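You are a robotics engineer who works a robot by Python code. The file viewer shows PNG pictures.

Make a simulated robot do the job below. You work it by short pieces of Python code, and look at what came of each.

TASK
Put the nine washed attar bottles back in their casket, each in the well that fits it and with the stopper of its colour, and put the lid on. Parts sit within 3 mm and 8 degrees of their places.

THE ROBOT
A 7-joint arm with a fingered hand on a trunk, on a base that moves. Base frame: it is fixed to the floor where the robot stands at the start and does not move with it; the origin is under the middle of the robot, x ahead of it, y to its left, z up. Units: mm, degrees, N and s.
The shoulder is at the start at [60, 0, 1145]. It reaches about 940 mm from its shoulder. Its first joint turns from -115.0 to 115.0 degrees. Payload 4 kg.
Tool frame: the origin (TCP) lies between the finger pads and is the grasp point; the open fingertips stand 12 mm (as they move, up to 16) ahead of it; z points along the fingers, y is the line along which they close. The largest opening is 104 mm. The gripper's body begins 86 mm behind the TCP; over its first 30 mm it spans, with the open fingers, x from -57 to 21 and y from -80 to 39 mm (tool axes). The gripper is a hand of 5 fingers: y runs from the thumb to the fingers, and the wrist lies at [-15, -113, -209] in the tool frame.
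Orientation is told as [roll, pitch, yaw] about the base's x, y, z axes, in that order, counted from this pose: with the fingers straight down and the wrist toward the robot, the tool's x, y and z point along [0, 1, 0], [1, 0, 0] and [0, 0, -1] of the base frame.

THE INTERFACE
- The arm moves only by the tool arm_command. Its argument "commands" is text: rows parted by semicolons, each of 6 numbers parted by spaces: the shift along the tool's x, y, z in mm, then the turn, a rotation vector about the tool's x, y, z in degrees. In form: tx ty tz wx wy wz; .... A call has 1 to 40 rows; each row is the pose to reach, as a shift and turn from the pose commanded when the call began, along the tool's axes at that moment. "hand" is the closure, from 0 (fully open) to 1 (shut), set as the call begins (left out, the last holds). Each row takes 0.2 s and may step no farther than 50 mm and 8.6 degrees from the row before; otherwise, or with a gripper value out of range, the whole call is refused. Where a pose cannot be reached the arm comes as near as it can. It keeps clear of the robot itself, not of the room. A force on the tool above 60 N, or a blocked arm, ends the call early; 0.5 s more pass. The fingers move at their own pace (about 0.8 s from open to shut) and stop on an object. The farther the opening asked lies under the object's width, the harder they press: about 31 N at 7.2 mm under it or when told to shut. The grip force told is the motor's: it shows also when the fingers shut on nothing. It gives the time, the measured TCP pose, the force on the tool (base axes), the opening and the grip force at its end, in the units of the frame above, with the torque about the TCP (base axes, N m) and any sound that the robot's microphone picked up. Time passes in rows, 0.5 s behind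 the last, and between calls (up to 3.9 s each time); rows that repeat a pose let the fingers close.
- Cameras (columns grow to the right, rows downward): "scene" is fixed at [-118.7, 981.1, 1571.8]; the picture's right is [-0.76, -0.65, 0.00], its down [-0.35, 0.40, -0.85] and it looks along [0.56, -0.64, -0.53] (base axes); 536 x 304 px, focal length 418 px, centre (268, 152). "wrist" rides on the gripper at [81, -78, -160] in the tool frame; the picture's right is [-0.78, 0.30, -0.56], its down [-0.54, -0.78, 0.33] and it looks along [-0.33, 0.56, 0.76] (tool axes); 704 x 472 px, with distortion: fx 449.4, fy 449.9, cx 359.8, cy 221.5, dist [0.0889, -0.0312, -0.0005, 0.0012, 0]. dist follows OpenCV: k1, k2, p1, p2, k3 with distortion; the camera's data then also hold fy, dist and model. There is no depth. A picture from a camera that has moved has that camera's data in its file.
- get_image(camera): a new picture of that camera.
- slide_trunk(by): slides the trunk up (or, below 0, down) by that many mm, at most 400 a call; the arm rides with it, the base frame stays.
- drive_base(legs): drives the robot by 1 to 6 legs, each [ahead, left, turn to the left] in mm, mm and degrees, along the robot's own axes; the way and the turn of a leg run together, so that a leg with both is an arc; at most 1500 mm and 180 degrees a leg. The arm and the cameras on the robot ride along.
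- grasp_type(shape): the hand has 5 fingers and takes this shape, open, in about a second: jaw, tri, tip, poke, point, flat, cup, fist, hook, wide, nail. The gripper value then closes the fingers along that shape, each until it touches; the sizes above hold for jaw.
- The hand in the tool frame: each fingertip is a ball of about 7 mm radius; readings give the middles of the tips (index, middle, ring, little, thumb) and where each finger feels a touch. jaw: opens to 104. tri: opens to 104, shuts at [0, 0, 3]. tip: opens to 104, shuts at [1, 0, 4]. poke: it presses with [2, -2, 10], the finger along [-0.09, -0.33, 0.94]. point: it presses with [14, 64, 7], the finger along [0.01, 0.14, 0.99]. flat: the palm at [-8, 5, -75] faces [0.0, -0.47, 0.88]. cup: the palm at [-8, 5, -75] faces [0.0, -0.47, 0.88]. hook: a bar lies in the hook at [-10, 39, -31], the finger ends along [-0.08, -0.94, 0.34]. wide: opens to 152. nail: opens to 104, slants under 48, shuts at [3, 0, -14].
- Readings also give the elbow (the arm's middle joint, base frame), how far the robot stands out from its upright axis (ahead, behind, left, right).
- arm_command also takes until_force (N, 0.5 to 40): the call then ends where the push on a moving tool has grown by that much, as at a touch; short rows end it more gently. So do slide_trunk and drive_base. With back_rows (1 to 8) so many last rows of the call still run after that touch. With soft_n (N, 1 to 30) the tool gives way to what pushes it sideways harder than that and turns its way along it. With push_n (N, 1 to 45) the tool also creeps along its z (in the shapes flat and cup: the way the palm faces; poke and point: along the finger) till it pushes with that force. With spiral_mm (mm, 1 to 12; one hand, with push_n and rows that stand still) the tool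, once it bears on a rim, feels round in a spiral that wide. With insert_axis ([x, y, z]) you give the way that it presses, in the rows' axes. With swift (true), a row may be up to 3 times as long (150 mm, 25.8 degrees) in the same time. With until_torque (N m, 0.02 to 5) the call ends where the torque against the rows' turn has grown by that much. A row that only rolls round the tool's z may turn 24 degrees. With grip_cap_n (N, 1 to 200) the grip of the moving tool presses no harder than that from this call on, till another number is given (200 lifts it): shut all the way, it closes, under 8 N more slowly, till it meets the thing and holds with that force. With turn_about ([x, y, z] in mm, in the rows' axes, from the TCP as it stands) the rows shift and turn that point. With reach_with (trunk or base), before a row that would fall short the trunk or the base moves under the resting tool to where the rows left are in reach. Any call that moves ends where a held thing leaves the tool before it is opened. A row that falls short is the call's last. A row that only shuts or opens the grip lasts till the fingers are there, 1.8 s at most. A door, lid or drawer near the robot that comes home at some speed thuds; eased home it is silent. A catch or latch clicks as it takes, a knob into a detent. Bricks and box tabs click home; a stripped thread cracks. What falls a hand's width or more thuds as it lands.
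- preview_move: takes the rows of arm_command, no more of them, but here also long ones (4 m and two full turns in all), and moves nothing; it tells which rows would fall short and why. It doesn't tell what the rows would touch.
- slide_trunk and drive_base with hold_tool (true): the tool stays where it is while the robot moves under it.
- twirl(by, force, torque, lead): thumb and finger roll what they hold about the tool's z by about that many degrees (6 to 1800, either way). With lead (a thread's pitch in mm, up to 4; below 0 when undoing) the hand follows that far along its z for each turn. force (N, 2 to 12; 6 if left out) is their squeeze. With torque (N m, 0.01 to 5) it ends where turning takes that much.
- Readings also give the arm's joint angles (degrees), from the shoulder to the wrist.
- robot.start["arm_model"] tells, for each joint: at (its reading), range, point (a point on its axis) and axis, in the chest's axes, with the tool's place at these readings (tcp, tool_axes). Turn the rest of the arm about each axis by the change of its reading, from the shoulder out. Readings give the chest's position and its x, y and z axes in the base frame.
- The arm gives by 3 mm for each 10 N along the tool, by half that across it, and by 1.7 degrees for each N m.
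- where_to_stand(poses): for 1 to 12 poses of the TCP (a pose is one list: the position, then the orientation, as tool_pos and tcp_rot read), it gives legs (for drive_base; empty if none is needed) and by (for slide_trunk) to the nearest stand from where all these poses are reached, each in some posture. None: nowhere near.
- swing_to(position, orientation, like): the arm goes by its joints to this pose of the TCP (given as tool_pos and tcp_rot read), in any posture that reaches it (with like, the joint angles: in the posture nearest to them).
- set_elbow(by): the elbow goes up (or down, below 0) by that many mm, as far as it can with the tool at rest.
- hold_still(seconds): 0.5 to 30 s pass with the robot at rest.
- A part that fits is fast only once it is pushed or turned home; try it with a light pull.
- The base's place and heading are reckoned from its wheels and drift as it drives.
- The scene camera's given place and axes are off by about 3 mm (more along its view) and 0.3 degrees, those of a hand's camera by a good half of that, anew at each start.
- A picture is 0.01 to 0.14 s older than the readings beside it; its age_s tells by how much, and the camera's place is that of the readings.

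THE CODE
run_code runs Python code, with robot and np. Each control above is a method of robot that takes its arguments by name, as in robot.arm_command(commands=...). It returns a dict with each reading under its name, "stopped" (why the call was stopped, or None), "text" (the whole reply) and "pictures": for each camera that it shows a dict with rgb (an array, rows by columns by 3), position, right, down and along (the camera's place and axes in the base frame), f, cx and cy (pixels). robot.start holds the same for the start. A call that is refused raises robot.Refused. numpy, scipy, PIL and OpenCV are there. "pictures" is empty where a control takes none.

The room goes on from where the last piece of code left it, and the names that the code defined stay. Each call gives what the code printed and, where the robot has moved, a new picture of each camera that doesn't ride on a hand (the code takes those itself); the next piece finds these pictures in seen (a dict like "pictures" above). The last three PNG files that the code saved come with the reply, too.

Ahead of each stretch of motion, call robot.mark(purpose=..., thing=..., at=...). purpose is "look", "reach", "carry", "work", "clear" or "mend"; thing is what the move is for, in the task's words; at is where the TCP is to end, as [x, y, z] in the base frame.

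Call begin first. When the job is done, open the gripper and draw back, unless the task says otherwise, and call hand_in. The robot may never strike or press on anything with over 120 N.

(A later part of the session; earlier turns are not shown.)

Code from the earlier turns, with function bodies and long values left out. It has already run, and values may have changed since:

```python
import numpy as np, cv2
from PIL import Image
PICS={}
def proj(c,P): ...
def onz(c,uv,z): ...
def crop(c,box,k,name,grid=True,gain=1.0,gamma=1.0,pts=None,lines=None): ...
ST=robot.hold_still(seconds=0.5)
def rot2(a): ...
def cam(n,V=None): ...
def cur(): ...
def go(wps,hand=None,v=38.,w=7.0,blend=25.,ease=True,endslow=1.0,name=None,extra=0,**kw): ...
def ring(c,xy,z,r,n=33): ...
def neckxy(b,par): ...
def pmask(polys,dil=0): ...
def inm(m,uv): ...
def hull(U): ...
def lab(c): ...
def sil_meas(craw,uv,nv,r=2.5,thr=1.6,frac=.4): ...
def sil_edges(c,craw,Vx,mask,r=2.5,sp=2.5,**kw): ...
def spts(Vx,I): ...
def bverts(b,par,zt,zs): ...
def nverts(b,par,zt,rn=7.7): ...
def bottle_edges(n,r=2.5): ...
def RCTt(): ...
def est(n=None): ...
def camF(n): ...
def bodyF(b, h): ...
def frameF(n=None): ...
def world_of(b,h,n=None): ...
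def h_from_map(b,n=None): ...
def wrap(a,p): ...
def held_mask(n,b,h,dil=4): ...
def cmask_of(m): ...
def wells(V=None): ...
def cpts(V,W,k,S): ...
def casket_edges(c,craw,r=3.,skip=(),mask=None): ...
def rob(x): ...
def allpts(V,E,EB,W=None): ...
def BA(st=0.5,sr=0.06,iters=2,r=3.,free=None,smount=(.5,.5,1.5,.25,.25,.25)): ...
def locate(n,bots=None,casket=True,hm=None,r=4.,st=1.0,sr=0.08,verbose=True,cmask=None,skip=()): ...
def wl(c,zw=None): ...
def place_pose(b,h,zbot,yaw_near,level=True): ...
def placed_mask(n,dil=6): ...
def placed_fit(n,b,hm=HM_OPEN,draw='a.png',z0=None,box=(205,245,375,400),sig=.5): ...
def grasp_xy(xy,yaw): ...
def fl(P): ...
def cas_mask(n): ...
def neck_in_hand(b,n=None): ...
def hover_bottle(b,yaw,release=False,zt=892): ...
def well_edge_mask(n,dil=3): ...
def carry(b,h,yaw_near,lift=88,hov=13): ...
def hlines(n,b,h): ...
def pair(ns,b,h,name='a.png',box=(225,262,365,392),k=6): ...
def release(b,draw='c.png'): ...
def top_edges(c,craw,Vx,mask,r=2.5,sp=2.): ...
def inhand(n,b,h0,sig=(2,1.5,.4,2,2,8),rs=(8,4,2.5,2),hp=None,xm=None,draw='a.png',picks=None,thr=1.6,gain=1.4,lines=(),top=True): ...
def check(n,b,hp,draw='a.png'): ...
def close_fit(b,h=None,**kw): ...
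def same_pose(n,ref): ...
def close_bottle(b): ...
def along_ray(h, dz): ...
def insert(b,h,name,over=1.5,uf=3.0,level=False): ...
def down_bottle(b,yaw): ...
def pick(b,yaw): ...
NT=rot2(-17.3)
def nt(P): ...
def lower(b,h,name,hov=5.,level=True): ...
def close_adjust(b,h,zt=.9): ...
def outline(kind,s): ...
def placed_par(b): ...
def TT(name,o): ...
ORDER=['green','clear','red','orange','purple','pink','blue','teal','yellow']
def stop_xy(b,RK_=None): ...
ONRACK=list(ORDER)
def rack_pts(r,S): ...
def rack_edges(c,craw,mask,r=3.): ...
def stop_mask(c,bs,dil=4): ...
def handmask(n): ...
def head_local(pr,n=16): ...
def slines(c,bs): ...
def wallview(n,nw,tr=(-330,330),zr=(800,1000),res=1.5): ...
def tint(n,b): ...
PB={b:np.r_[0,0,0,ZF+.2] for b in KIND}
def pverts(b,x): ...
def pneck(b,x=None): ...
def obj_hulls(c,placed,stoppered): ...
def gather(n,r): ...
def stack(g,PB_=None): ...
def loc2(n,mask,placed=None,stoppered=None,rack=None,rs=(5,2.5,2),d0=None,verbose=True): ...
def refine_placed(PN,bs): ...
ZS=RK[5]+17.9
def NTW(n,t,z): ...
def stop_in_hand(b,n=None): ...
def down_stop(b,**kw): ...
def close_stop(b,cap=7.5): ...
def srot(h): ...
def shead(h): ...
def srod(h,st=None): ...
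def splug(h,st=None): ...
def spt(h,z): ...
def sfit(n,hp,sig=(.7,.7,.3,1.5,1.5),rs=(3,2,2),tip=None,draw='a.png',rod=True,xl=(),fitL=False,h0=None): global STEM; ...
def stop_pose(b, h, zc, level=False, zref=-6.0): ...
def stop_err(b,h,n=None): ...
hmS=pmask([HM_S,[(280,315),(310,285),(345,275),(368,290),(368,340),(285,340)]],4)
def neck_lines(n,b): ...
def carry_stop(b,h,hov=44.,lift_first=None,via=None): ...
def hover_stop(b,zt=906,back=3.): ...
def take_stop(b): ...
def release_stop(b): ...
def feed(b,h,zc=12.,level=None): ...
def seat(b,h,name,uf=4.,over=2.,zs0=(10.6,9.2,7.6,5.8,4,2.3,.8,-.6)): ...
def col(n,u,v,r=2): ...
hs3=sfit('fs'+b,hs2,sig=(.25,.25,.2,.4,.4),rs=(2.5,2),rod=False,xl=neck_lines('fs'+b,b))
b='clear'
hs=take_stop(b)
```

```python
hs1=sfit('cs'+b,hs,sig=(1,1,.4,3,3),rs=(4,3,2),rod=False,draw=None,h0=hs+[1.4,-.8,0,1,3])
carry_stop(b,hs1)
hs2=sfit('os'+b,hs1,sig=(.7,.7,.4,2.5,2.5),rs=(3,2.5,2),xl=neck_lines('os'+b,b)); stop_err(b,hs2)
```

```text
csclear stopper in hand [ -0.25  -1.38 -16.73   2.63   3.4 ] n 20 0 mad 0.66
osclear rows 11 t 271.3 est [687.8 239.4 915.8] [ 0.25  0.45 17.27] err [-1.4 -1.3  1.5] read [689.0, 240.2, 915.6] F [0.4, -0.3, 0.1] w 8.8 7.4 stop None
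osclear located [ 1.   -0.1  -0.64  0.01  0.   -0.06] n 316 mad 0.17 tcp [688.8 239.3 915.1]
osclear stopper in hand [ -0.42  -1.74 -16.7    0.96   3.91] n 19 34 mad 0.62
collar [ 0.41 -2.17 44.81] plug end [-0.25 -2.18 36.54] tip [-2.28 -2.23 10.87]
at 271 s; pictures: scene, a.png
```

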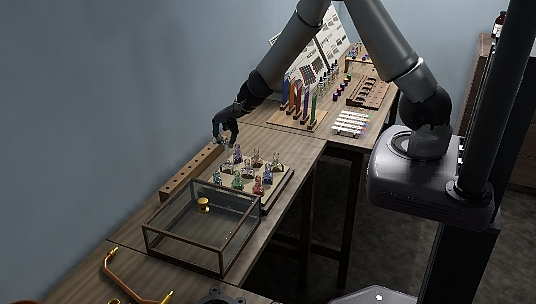

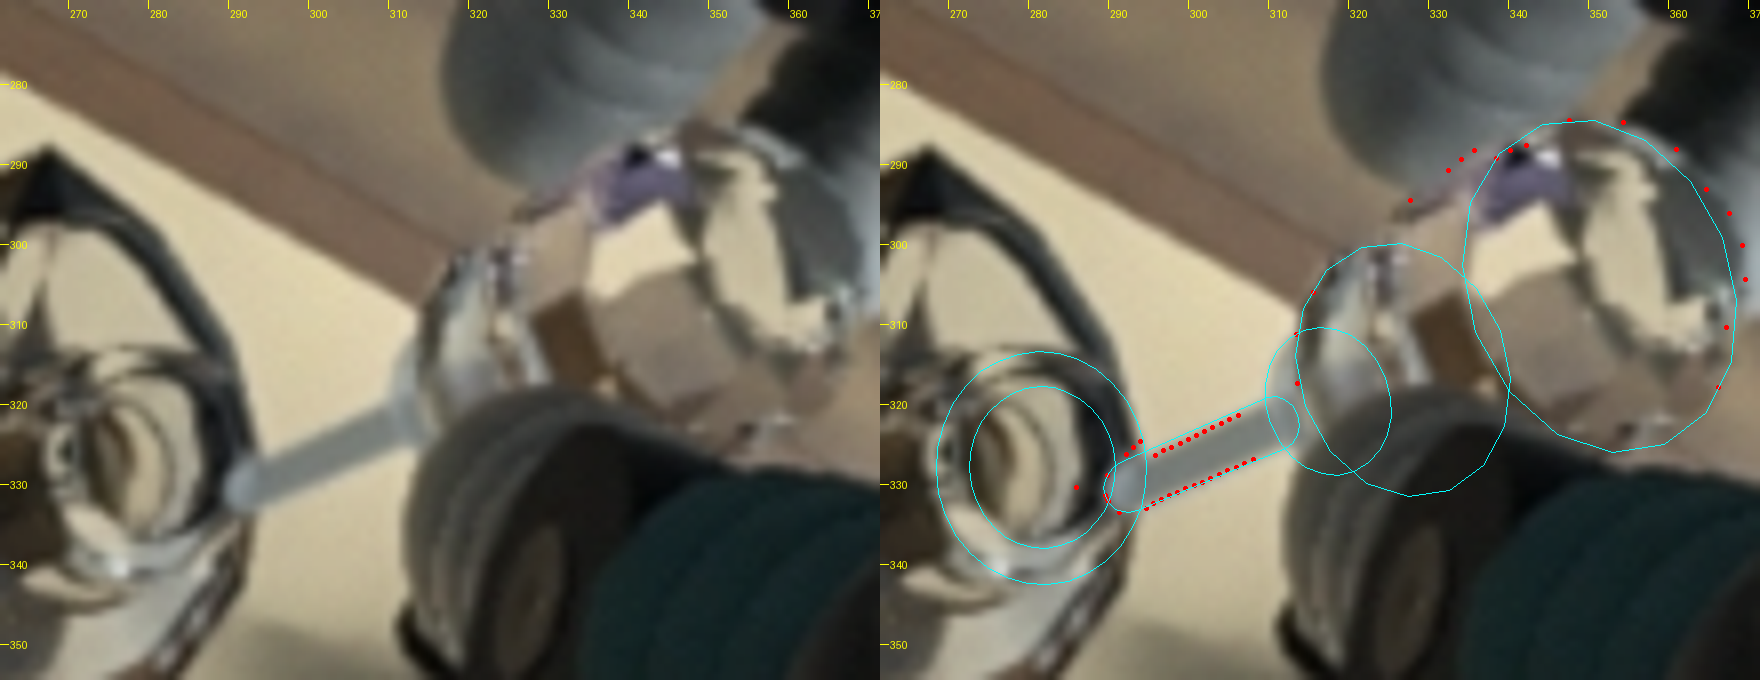

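```python
print({k:pneck(k).round(1) for k in ORDER})
c=cam('osclear')
for z in (852.3,852.8,853.5): print(z,onz(c,(279.9,327.1),z))
ims=[]
for n in ['osclear','ospurple','sspurple','ospink','fspink','osorange']:
    c=cam(n); uv=proj(c,pneck('clear'))[0]; u,v=uv.round().astype(int)
    if 22<u<680 and 22<v<450:
        ims.append(np.vstack([np.array(crop(PICS[n],(u-22,v-22,u+22,v+22),7,None,gain=1.4,lines=L)) for L in (None,neck_lines(n,'clear'))]))
Image.fromarray(np.hstack(ims)).save('a.png')
```

```text
{'green': array([603.4, 284.8, 852.3]), 'clear': array([688.4, 239.7, 853.6]), 'red': array([538.3, 264.6, 851.8]), 'orange': array([643.3, 154.8, 852.3]), 'purple': array([708.9, 175.2, 852. ]), 'pink': array([623.3, 219.5, 852. ]), 'blue': array([558.3, 199. , 852.5]), 'teal': array([668.4, 304.6, 852.4]), 'yellow': array([578.5, 134.5, 853.7])}
852.3 [[688.39771063 240.51881947 852.3       ]]
852.8 [[688.18840641 240.63149022 852.8       ]]
853.5 [[687.89538052 240.78922928 853.5       ]]
at 271 s; pictures: a.png
```

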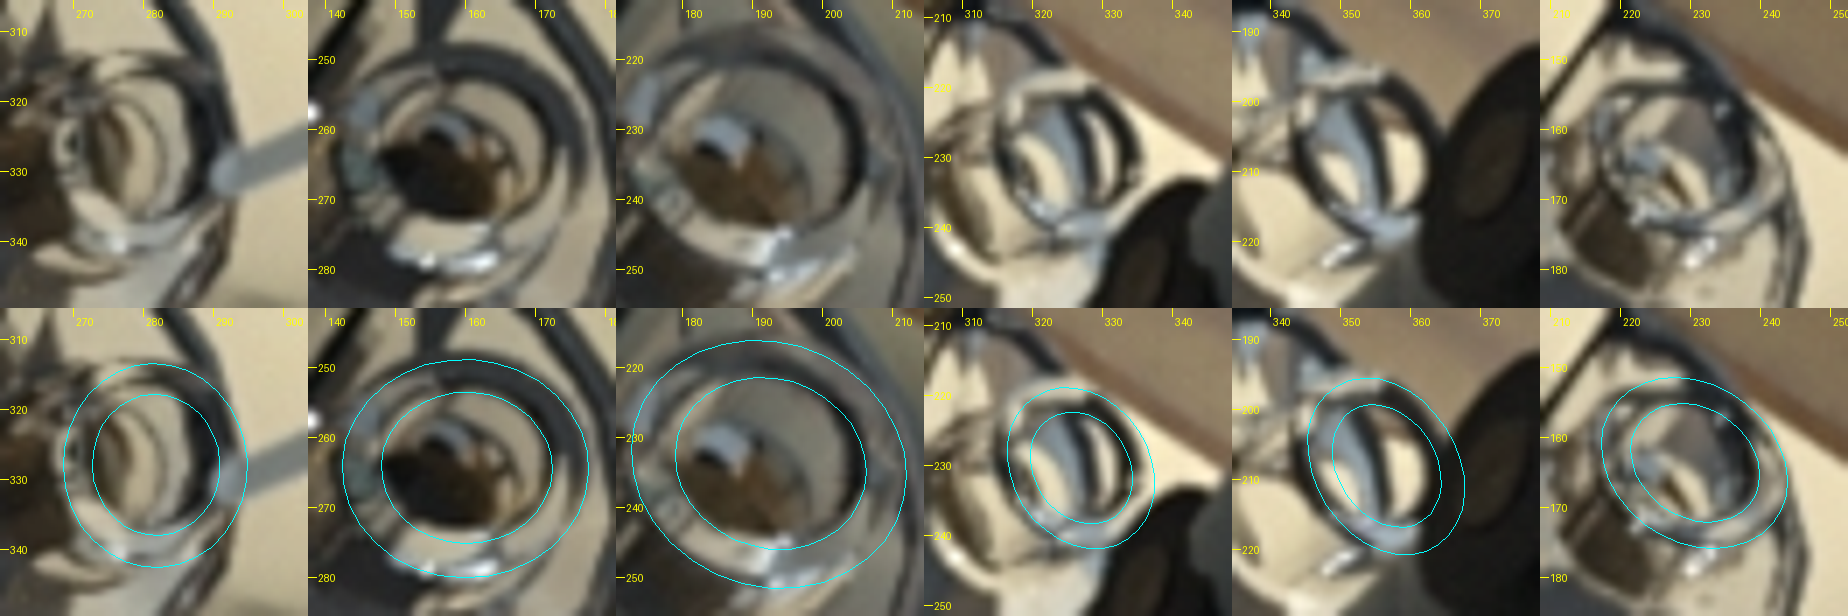

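```python
_pneck0=pneck; NOFF={'clear':np.array([-.1,.85,-1.1])}
def pneck(b,x=None): return _pneck0(b,x)+NOFF.get(b,0)
print(pneck('clear'))
feed(b,hs2)
hs3=sfit('fs'+b,hs2,sig=(.25,.25,.2,.4,.4),rs=(2.5,2),rod=False,xl=neck_lines('fs'+b,b)); stop_err(b,hs3)
```

```text
Traceback (most recent call last):
  File "code129", line 3, in <module>
    print(pneck('clear'))
          ~~~~~^^^^^^^^^
  File "code129", line 2, in pneck
    def pneck(b,x=None): return _pneck0(b,x)+NOFF.get(b,0)
                                ~~~~~~~^^^^^
  File "code79", line 6, in pneck
    x=PB[b] if x is None else x; q=placed_par(b); q[:3]+=x[:3]; return np.r_[neckxy(b,q),x[3]+HN]
                                                                             ~~~~~~^^^^^
  File "code17", line 12, in neckxy
    def neckxy(b,par): return np.array(par[:2])+rot2(par[2])@[NOFF.get(b,0),0]
                                                ~~~~~~~~~~~~^~~~~~~~~~~~~~~~~~
ValueError: setting an array element with a sequence. The requested array has an inhomogeneous shape after 1 dimensions. The detected shape was (2,) + inhomogeneous part.
at 271 s; pictures: none, as the robot has not moved
```

```python
NOFF={}
old={'green':[603.4,284.8],'clear':[688.4,239.7],'red':[538.3,264.6],'orange':[643.3,154.8],'purple':[708.9,175.2],'pink':[623.3,219.5],'blue':[558.3,199.],'teal':[668.4,304.6],'yellow':[578.5,134.5]}
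for k in ORDER:
    q=placed_par(k); q[:3]+=PB[k][:3]
    print(k,(rot2(q[2]).T@(np.array(old[k])-_pneck0(k)[:2])).round(2))
import linecache
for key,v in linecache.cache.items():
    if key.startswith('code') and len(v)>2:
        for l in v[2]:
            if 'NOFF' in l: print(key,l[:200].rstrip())
```

```text
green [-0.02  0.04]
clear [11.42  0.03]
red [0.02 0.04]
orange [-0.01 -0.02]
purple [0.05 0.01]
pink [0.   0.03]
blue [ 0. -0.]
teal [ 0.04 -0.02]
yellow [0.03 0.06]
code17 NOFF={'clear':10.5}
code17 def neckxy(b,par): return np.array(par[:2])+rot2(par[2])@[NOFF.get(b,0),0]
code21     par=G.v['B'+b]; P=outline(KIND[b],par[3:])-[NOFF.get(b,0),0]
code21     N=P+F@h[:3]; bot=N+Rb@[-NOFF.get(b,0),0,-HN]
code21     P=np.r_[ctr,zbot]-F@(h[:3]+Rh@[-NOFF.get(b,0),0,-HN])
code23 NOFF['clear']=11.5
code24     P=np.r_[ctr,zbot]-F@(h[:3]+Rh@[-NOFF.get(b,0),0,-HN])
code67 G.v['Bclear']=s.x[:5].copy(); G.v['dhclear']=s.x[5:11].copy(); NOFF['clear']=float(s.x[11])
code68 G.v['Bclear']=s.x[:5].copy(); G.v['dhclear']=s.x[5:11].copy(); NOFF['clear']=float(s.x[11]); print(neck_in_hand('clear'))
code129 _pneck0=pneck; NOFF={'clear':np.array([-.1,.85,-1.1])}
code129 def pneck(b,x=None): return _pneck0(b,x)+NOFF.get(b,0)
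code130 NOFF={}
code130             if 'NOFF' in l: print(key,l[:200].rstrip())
at 271 s; pictures: none, as the robot has not moved
```

```python
NOFF={'clear':11.42}; NECKFIX={'clear':np.array([-.1,.85,-1.1])}
def pneck(b,x=None): return _pneck0(b,x)+NECKFIX.get(b,0)
print(pneck('clear')); assert np.allclose(pneck('clear'),[688.3,240.55,852.5],atol=.15)
feed(b,hs2)
hs3=sfit('fs'+b,hs2,sig=(.25,.25,.2,.4,.4),rs=(2.5,2),rod=False,xl=neck_lines('fs'+b,b)); stop_err(b,hs3)
```

```text
[688.27206429 240.53676746 852.48748793]
fsclear rows 7 t 273.4 est [686.3 242.7 881.5] [-1.01 -4.15 17.25] err [-0.7  0.5  0.3] read [686.9, 243.3, 881.1] F [-0.1, -0.1, 0.2] w 9.5 6.6 stop None
fsclear located [ 0.77  0.42 -0.06 -0.02  0.04  0.03] n 263 mad 0.13 tcp [687.  243.2 881.4]
collar [ 0.13  0.99 12.25] plug end [0.16 1.   3.95] tip [  0.26   1.01 -21.8 ]
fsclear stopper in hand [ -0.45  -1.84 -16.67   1.07   3.91] n 19 0 mad 0.58
collar [ 0.12  0.88 12.28] plug end [0.15 0.9  3.98] tip [  0.24   0.96 -21.77]
at 273 s; pictures: scene, a.png
```

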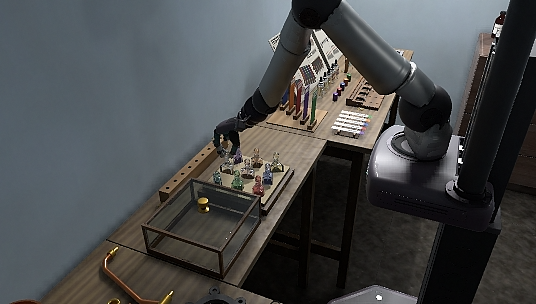

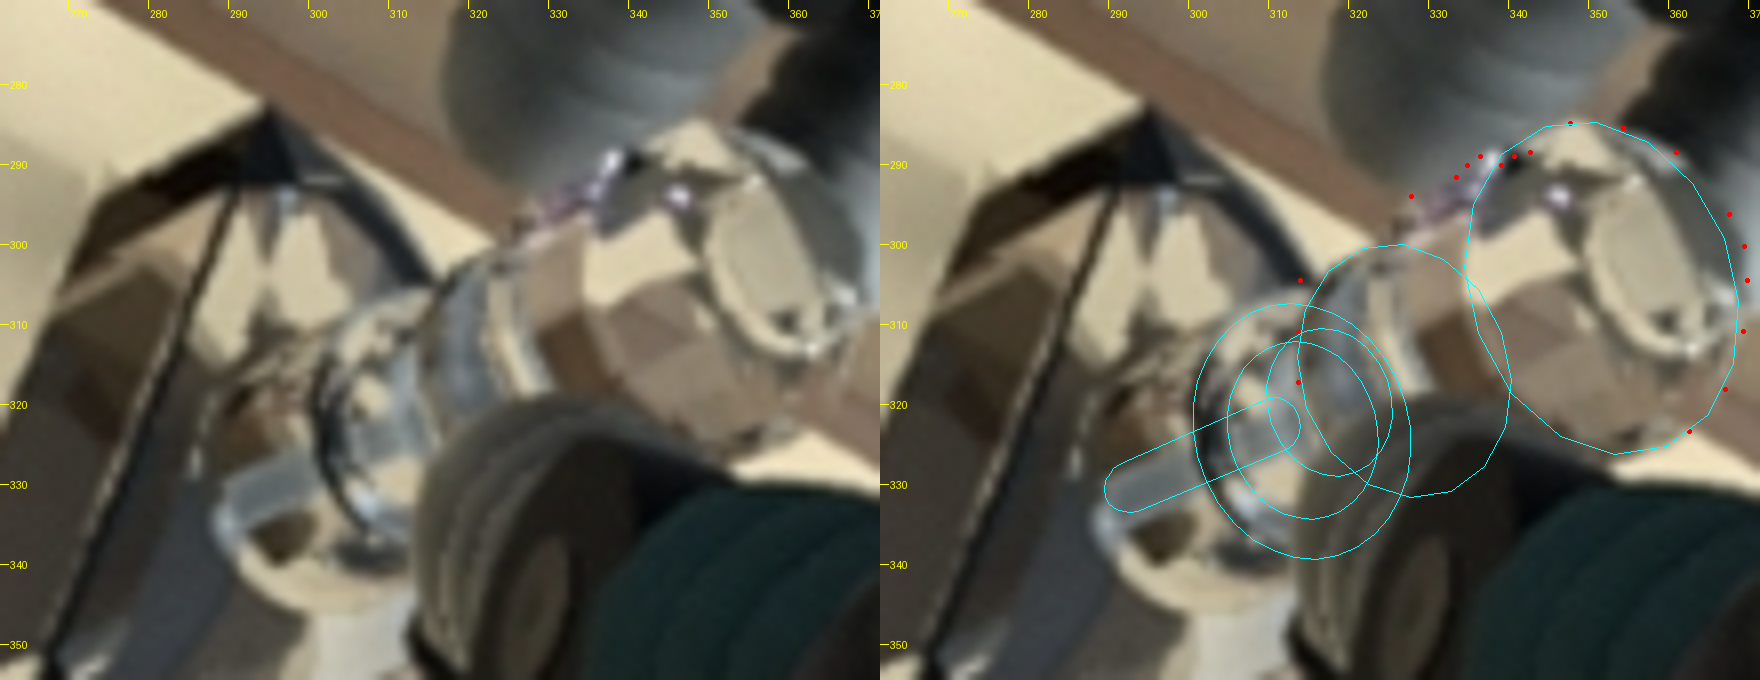

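```python
seat(b,hs3,'ss'+b)
```

```text
ssclear located [ 1.63  0.02  0.83 -0.03  0.01 -0.01] n 247 mad 0.13 tcp [687.6 242.5 868.1]
t 275.5 stop None F [1.2, 1.3, 3.1] w 10.4 7.3 HEARD snap
collar [ 0.7   0.16 -1.05] plug end [ 0.74  0.18 -9.35] tip [  0.84   0.24 -35.11]
at 276 s; pictures: scene, a.png
```

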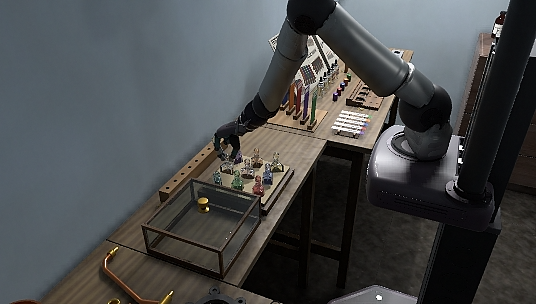

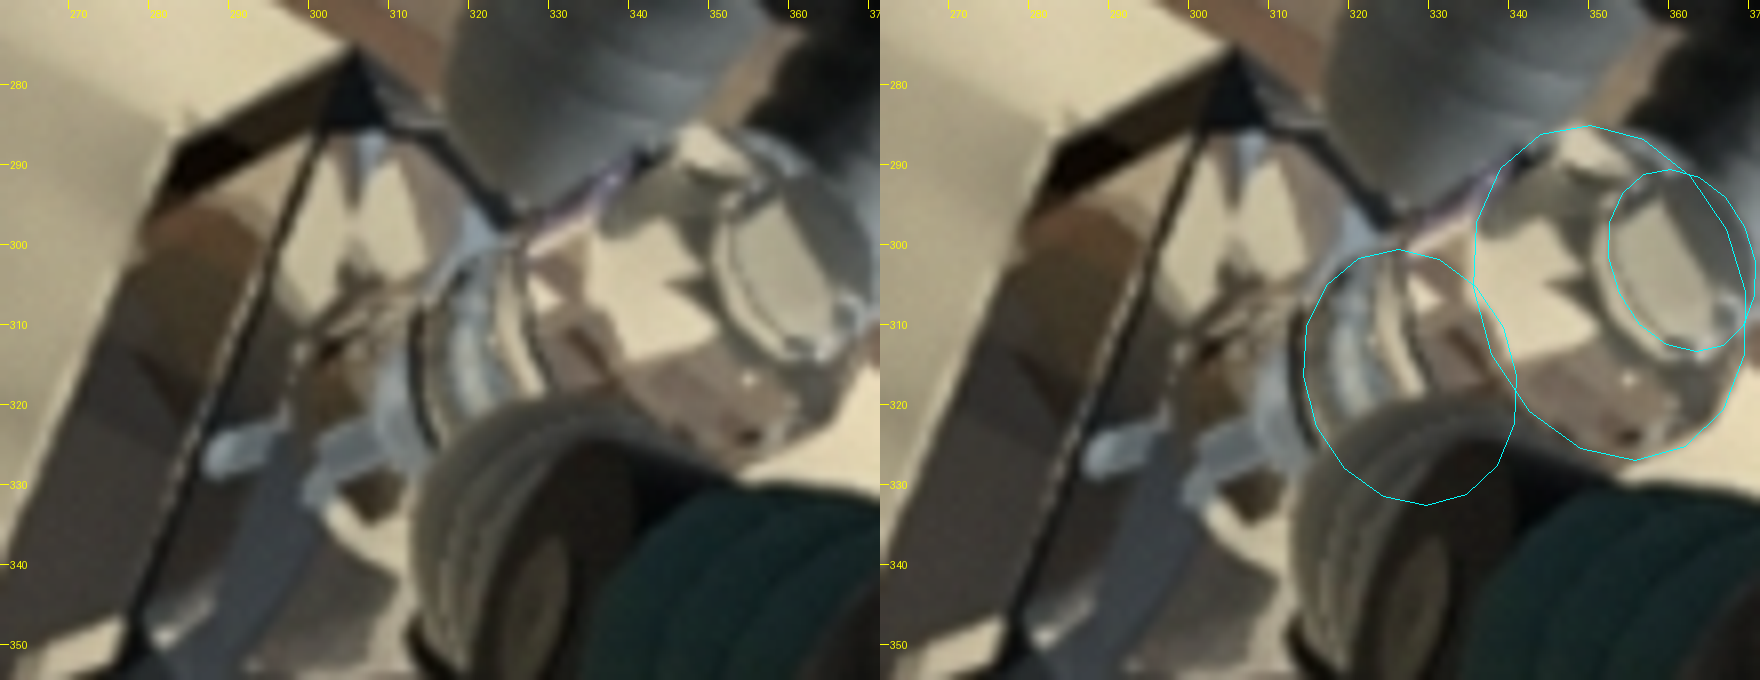

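```python
if release_stop('clear'): hover_stop('teal')
```

```text
rsclear located [ 0.96 -1.32  0.15  0.01  0.01  0.02] n 255 mad 0.13 tcp [687.2 242.4 866.5]
F [0.5, 0.1, 0.1] w 29.5
hsteal rows 9 t 279.4 est [833.8 158.2 865.9] [-0.03  0.15 17.21] err [-0.3 -1.4 -0.6] read [832.9, 158.2, 866.4] F [1.2, -0.2, 0.7] w 29.5 0.0 stop None
hsteal located [-0.15 -0.03  0.62 -0.01 -0.    0.01] n 89 mad 0.15 tcp [833.7 158.2 866.5]
stopper in hand [  2.89   1.37 -41.92]
at 279 s; pictures: scene, b.png, a.png
```

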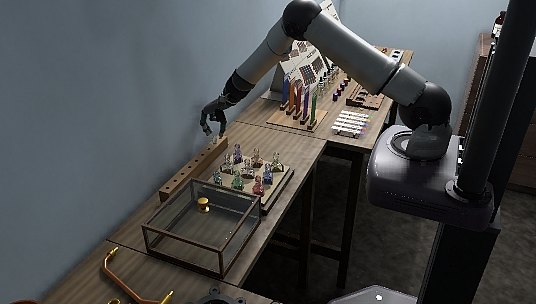

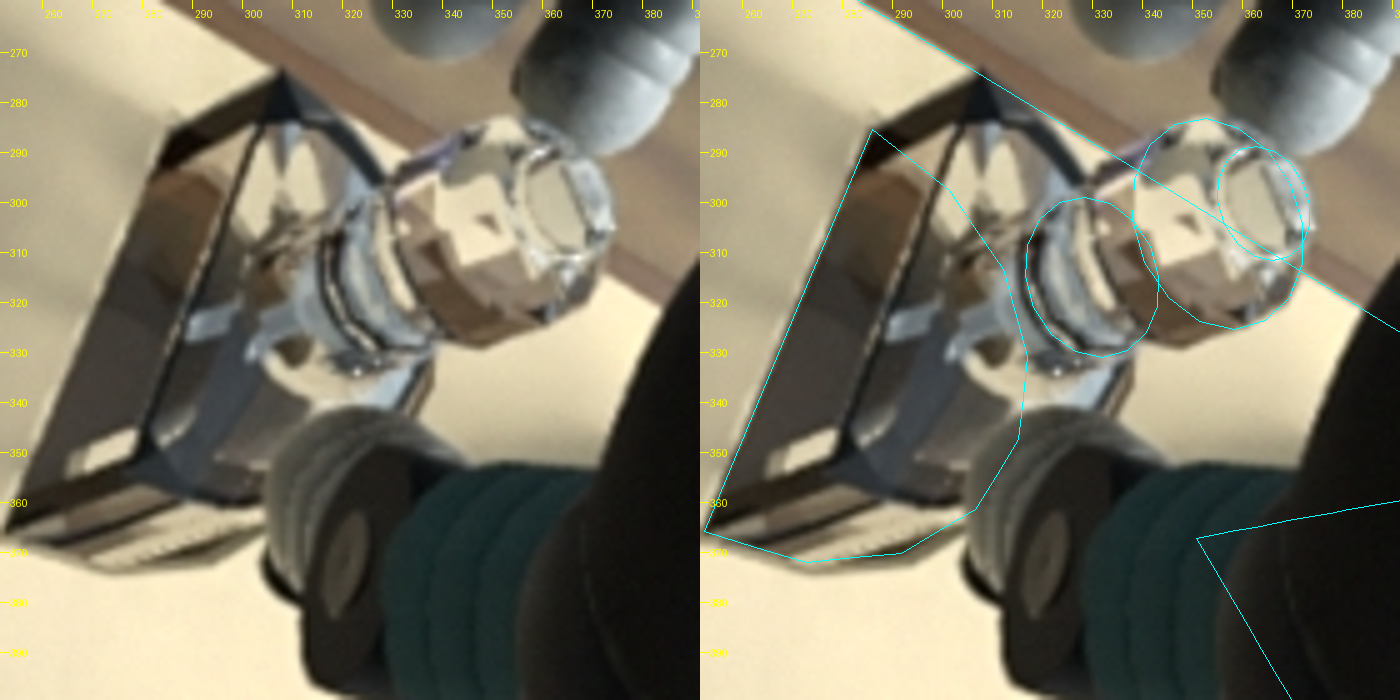

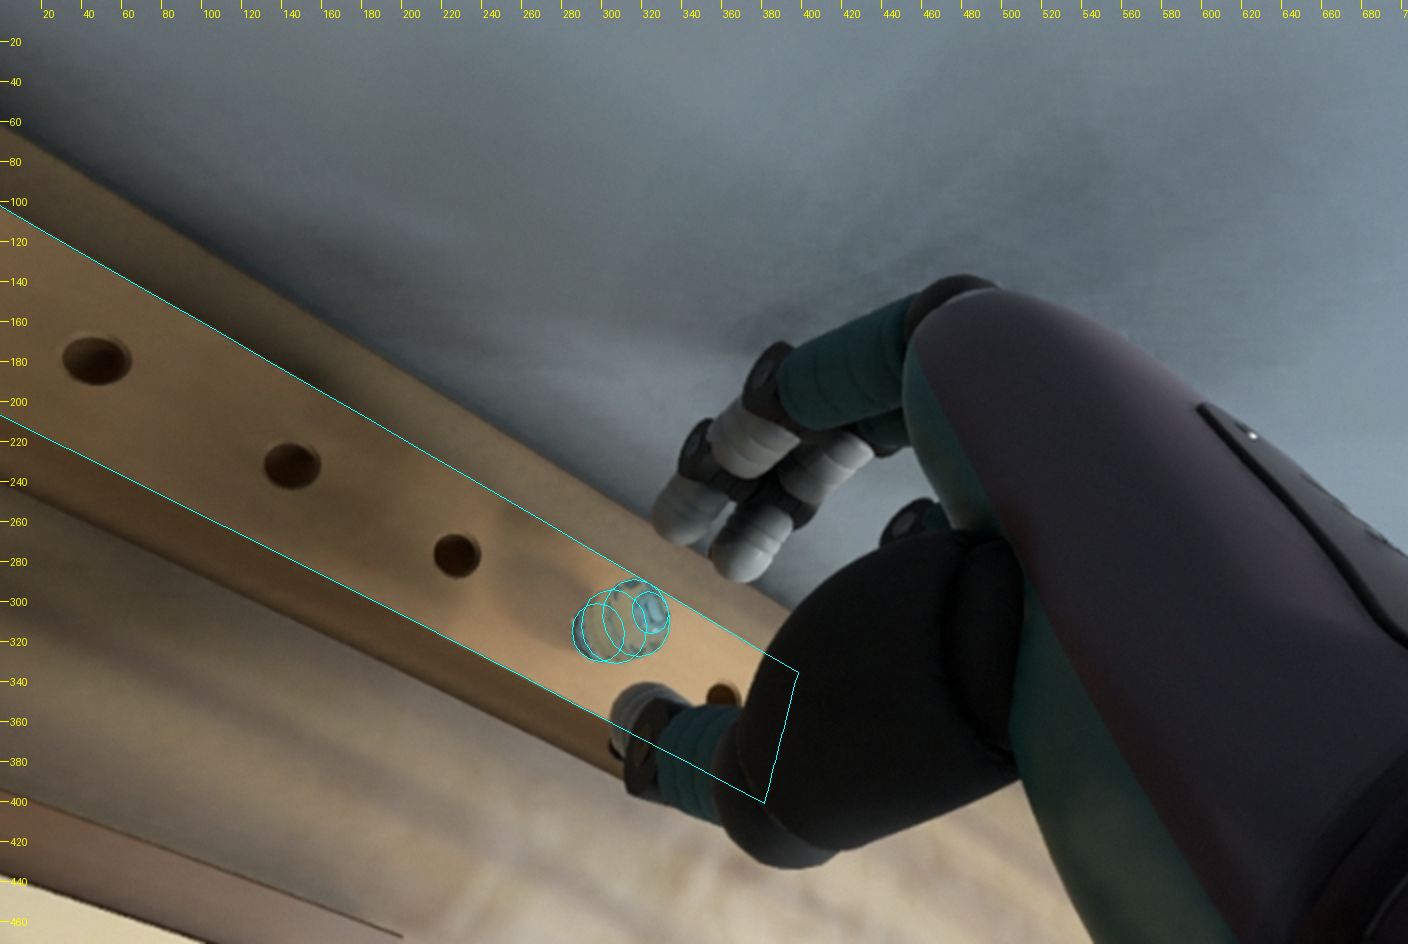

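```python
b='teal'; hs=take_stop(b)
```

```text
gsteal rows 4 t 280.6 est [836.  160.6 841.3] [-0.09  0.16 17.35] err [-1.   0.2 -1.1] read [836.0, 161.3, 843.0] F [-0.9, 0.4, -0.6] w 29.5 0.1 stop None
gsteal located [ 0.92  0.33  1.24 -0.01 -0.01 -0.04] n 78 mad 0.17 tcp [836.9 161.  842.6]
stopper in hand [ -1.09  -0.37 -18.02]
w 10.7 7.6 F [-0.3, -0.2, 0.1] [[4.8, 9.3, 4.6], [-4.9, 8.3, 3.1], None, None, [1.5, -8.0, 3.0]] [[8.4, 11.5, 4.2], [-9.5, 12.5, 3.4], [-25.6, -7.1, -62.6], [-35.7, -6.6, -67.1], [-0.4, -12.9, 3.6]]
[ -1.09  -0.37 -18.02   0.     0.  ]
at 282 s; pictures: scene, a.png
```

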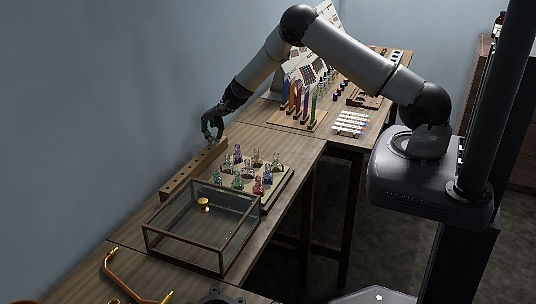

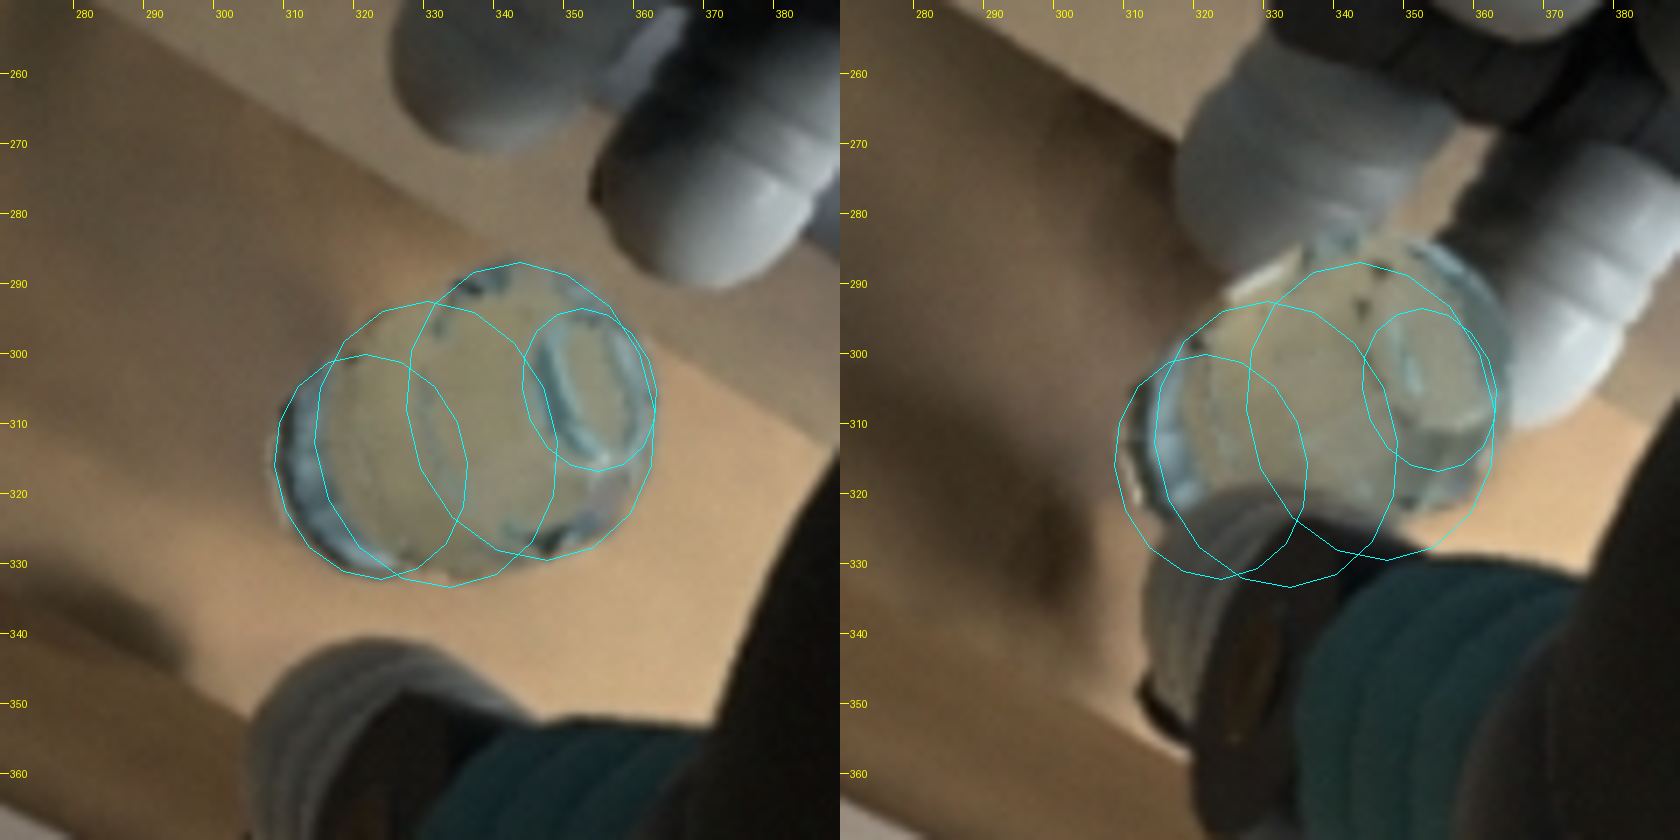

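```python
hs1=sfit('cs'+b,hs,sig=(1,1,.4,3,3),rs=(4,3,2),rod=False,draw=None,h0=hs+[1.2,-.2,0,0,3])
def carry_stop2(b,h,mid,hov=44.):
    P,R=est(); Pp,Rp=stop_pose(b,h,hov,zref=-15)
    robot.mark(purpose='carry',thing=b+' stopper',at=fl(stop_pose(b,h,0)[0]))
    zt=Pp[2]+10; n0,t0=NT@P[:2]; M=NTW(mid[0],mid[1],zt)
    wps=[(np.r_[P[:2],ZS+56],R),(NTW(n0-15,t0+20,zt),Rp),(M,Rp),(np.r_[Pp[:2]+(M[:2]-Pp[:2])/np.linalg.norm(M[:2]-Pp[:2])*10,zt],Rp),(Pp,Rp)]
    go(wps,blend=14,name='os'+b,endslow=1.8,v=32); ONRACK.remove(b); loc2('os'+b,hmS)
carry_stop2(b,hs1,(768,45))
hs2=sfit('os'+b,hs1,sig=(.7,.7,.4,2.5,2.5),rs=(3,2.5,2),xl=neck_lines('os'+b,b)); stop_err(b,hs2)
crop(PICS['os'+b],(0,0,704,472),2,'b.png',gain=1.5)
```

```text
csteal stopper in hand [  0.46  -0.5  -17.86  -0.17   4.44] n 23 0 mad 0.38
osteal rows 13 t 285.8 est [668.5 306.  914.6] [ 0.45 -0.19 17.19] err [-0.4  0.6  0.4] read [668.0, 304.9, 915.0] F [0.7, 0.3, -0.3] w 9.6 7.8 stop None
osteal located [ 0.14 -0.77 -0.4   0.03 -0.01  0.01] n 159 mad 0.11 tcp [668.6 305.1 914.2]
osteal stopper in hand [  0.46  -0.37 -17.87   0.36   4.14] n 21 31 mad 0.72
collar [ 0.77  0.42 43.96] plug end [ 0.18  0.36 35.68] tip [-1.63  0.18  9.99]
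at 286 s; pictures: scene, a.png, b.png
```

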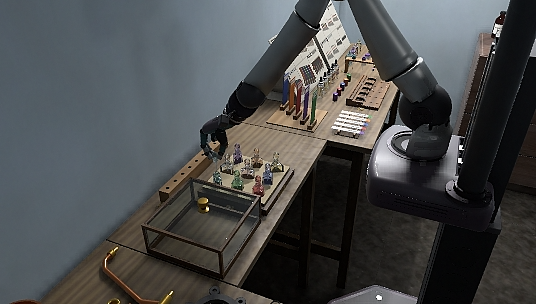

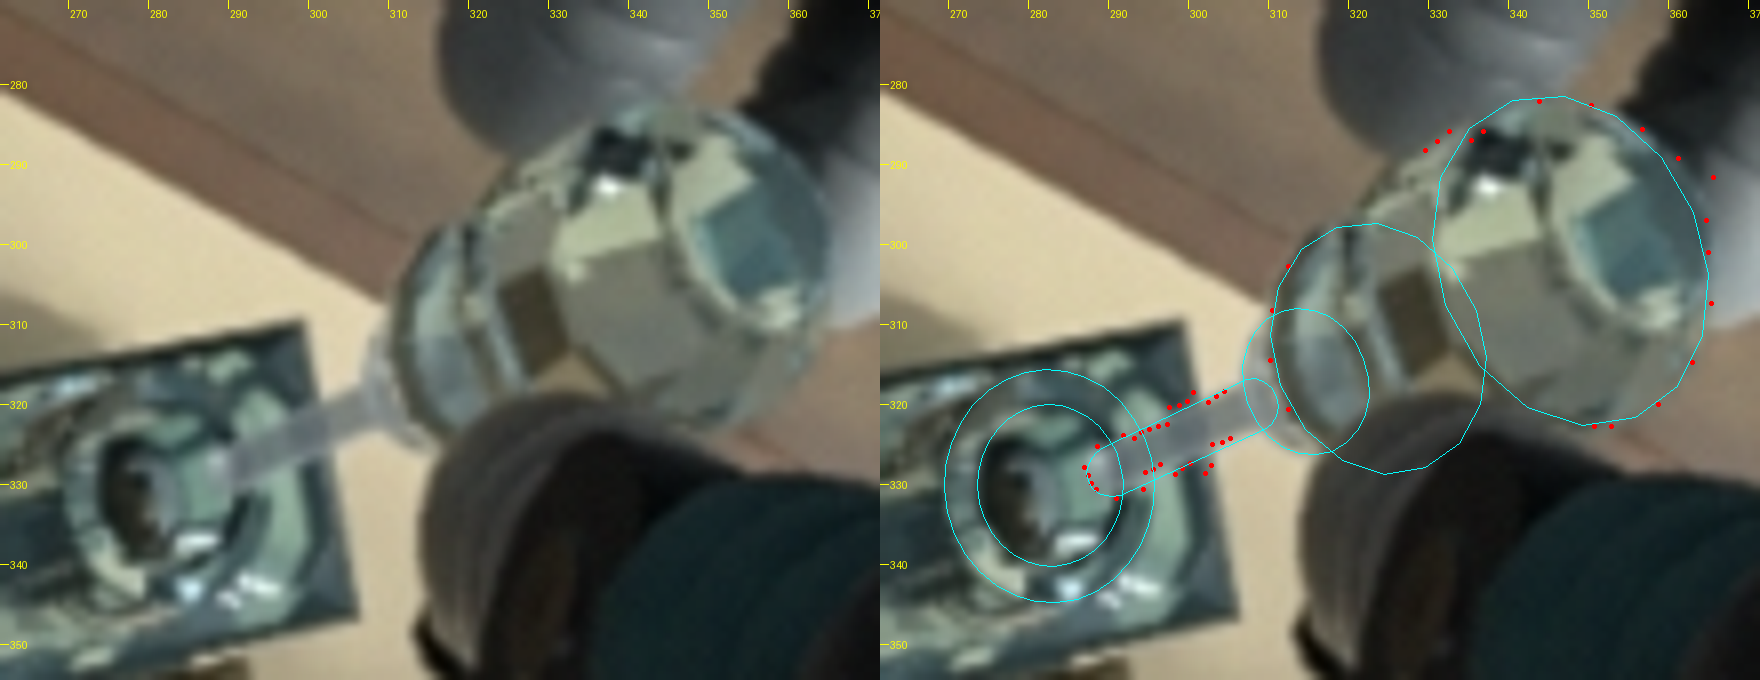

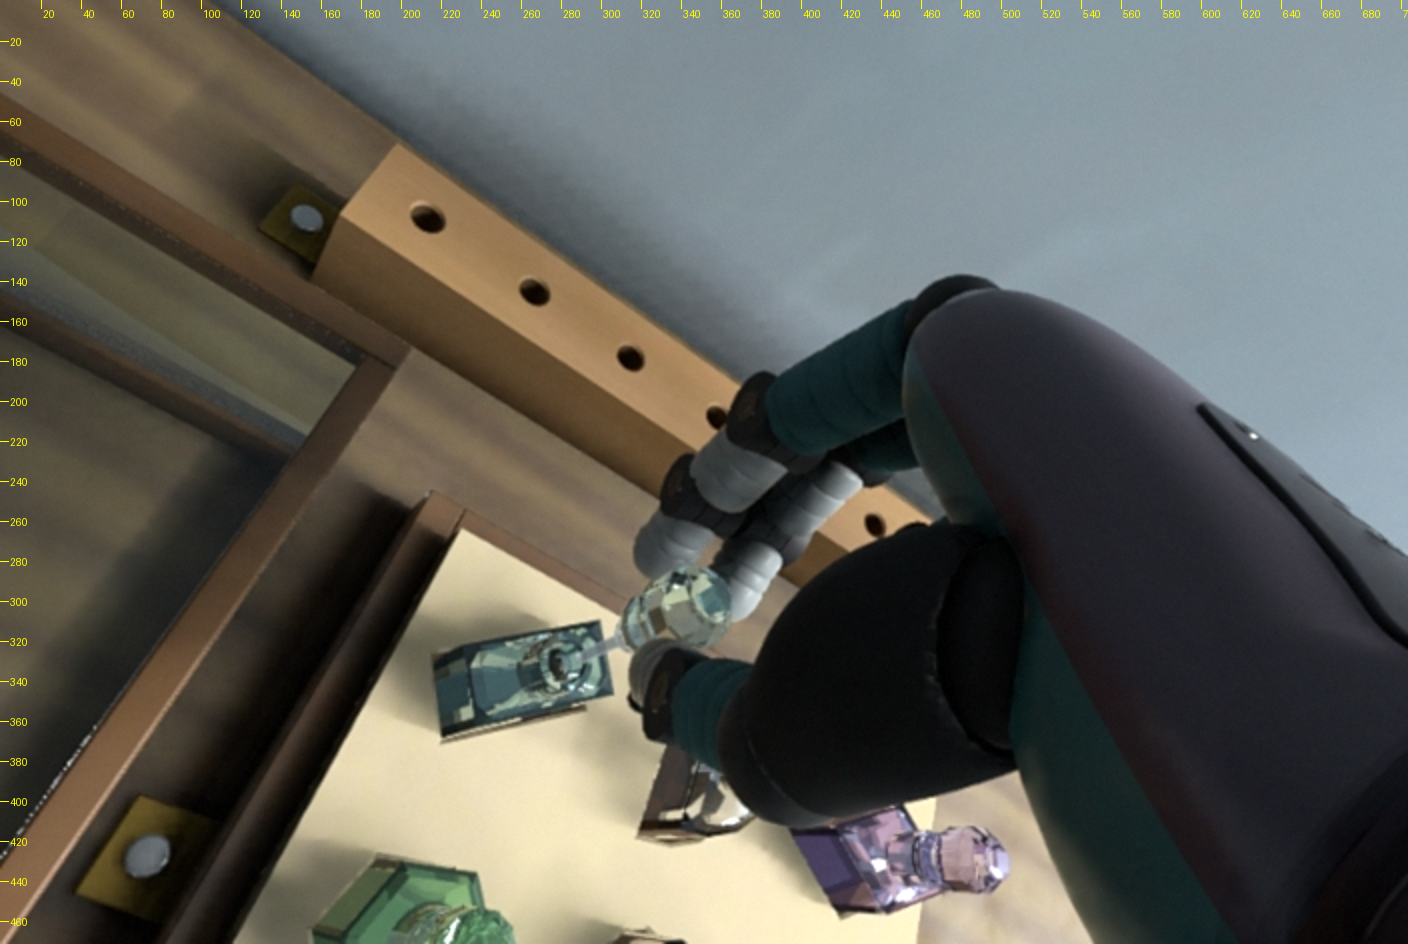

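```python
hs2=sfit('os'+b,hs1,sig=(.7,.7,.4,3.5,3.5),rs=(2,1.5),tip=np.array([290.3,328.0]),draw=None); stop_err(b,hs2)
feed(b,hs2)
hs3=sfit('fs'+b,hs2,sig=(.25,.25,.2,.4,.4),rs=(2.5,2),rod=False,xl=neck_lines('fs'+b,b)); stop_err(b,hs3)
```

```text
osteal stopper in hand [  0.48  -0.33 -17.87   0.45   4.05] n 21 31 mad 0.72
collar [ 0.78  0.47 43.96] plug end [ 0.21  0.42 35.68] tip [-1.57  0.29  9.99]
fsteal rows 7 t 287.9 est [667.1 304.7 883.2] [-0.61 -3.97 17.27] err [0.5 0.1 1. ] read [666.7, 305.6, 881.2] F [0.2, 0.3, -0.3] w 9.5 7.6 stop None
fsteal located [ 0.3   0.51 -1.46  0.03  0.   -0.02] n 146 mad 0.08 tcp [667.3 305.1 881.7]
collar [ 0.69  0.5  11.46] plug end [0.68 0.47 3.16] tip [  0.67   0.39 -22.59]
fsteal stopper in hand [  0.45  -0.3  -17.88   0.48   4.05] n 23 0 mad 0.73
collar [ 0.65  0.52 11.45] plug end [0.64 0.5  3.15] tip [  0.62   0.43 -22.61]
at 288 s; pictures: scene, a.png
```

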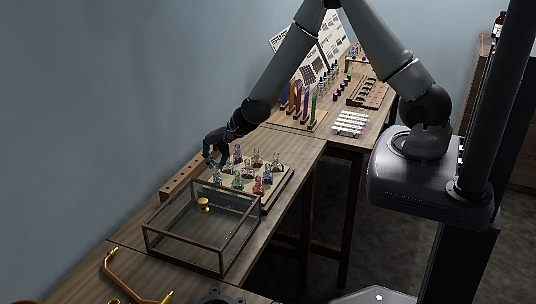

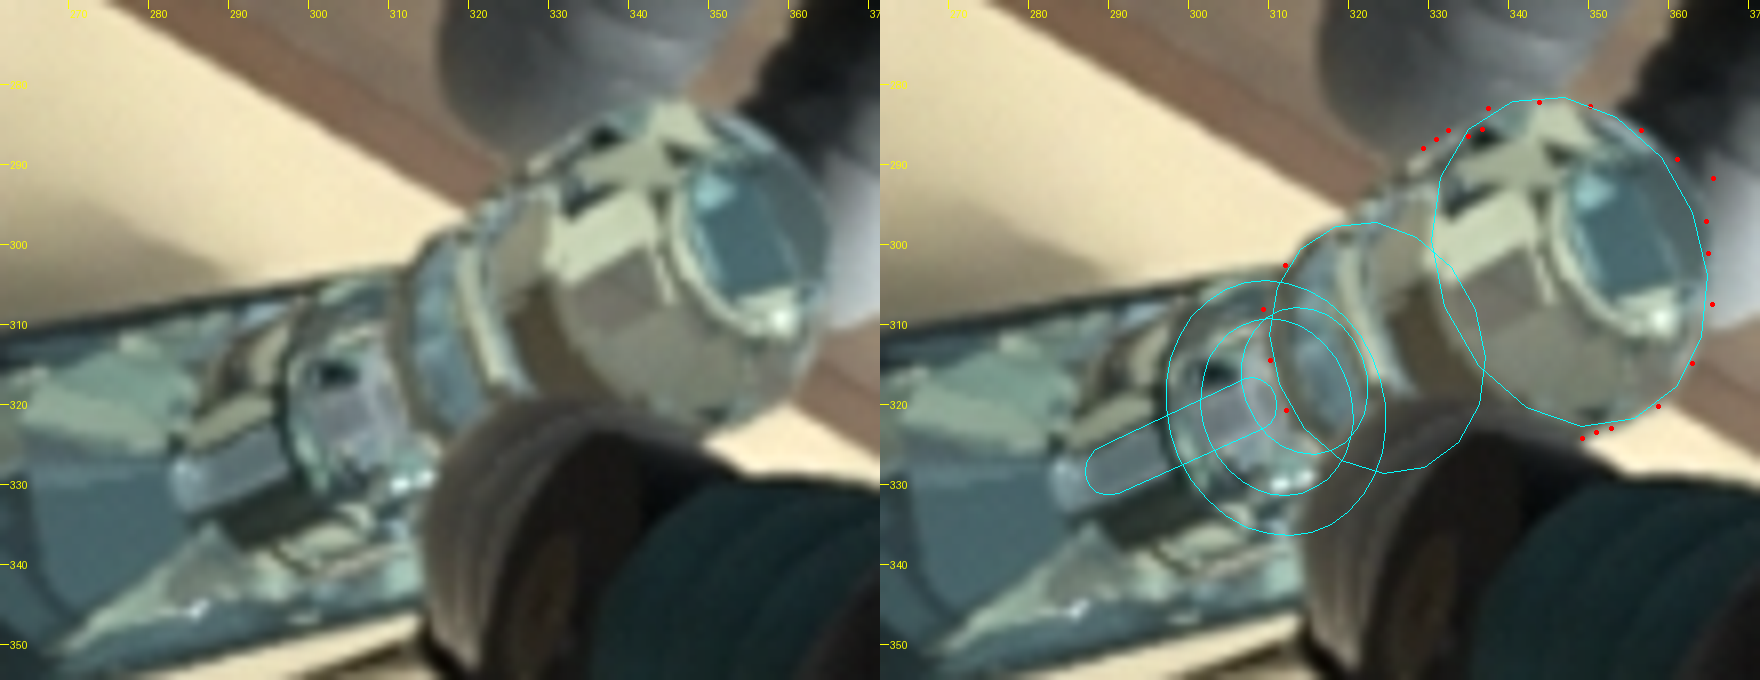

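```python
seat(b,hs3,'ss'+b)
if ST.get('heard')=='snap': release_stop('teal')
```

```text
ssteal located [ 0.95 -0.06  0.32 -0.01 -0.02  0.02] n 137 mad 0.11 tcp [666.6 304.1 869.1]
t 290.1 stop None F [0.9, 0.1, 2.9] w 9.5 7.8 HEARD snap
collar [-0.02 -0.53 -1.15] plug end [-0.04 -0.55 -9.45] tip [ -0.09  -0.6  -35.2 ]
rsteal located [ 0.95  0.34  0.81  0.   -0.02 -0.03] n 152 mad 0.1 tcp [666.3 304.4 868. ]
F [0.7, -0.2, -0.2] w 30.2
at 292 s; pictures: scene, a.png, b.png
```

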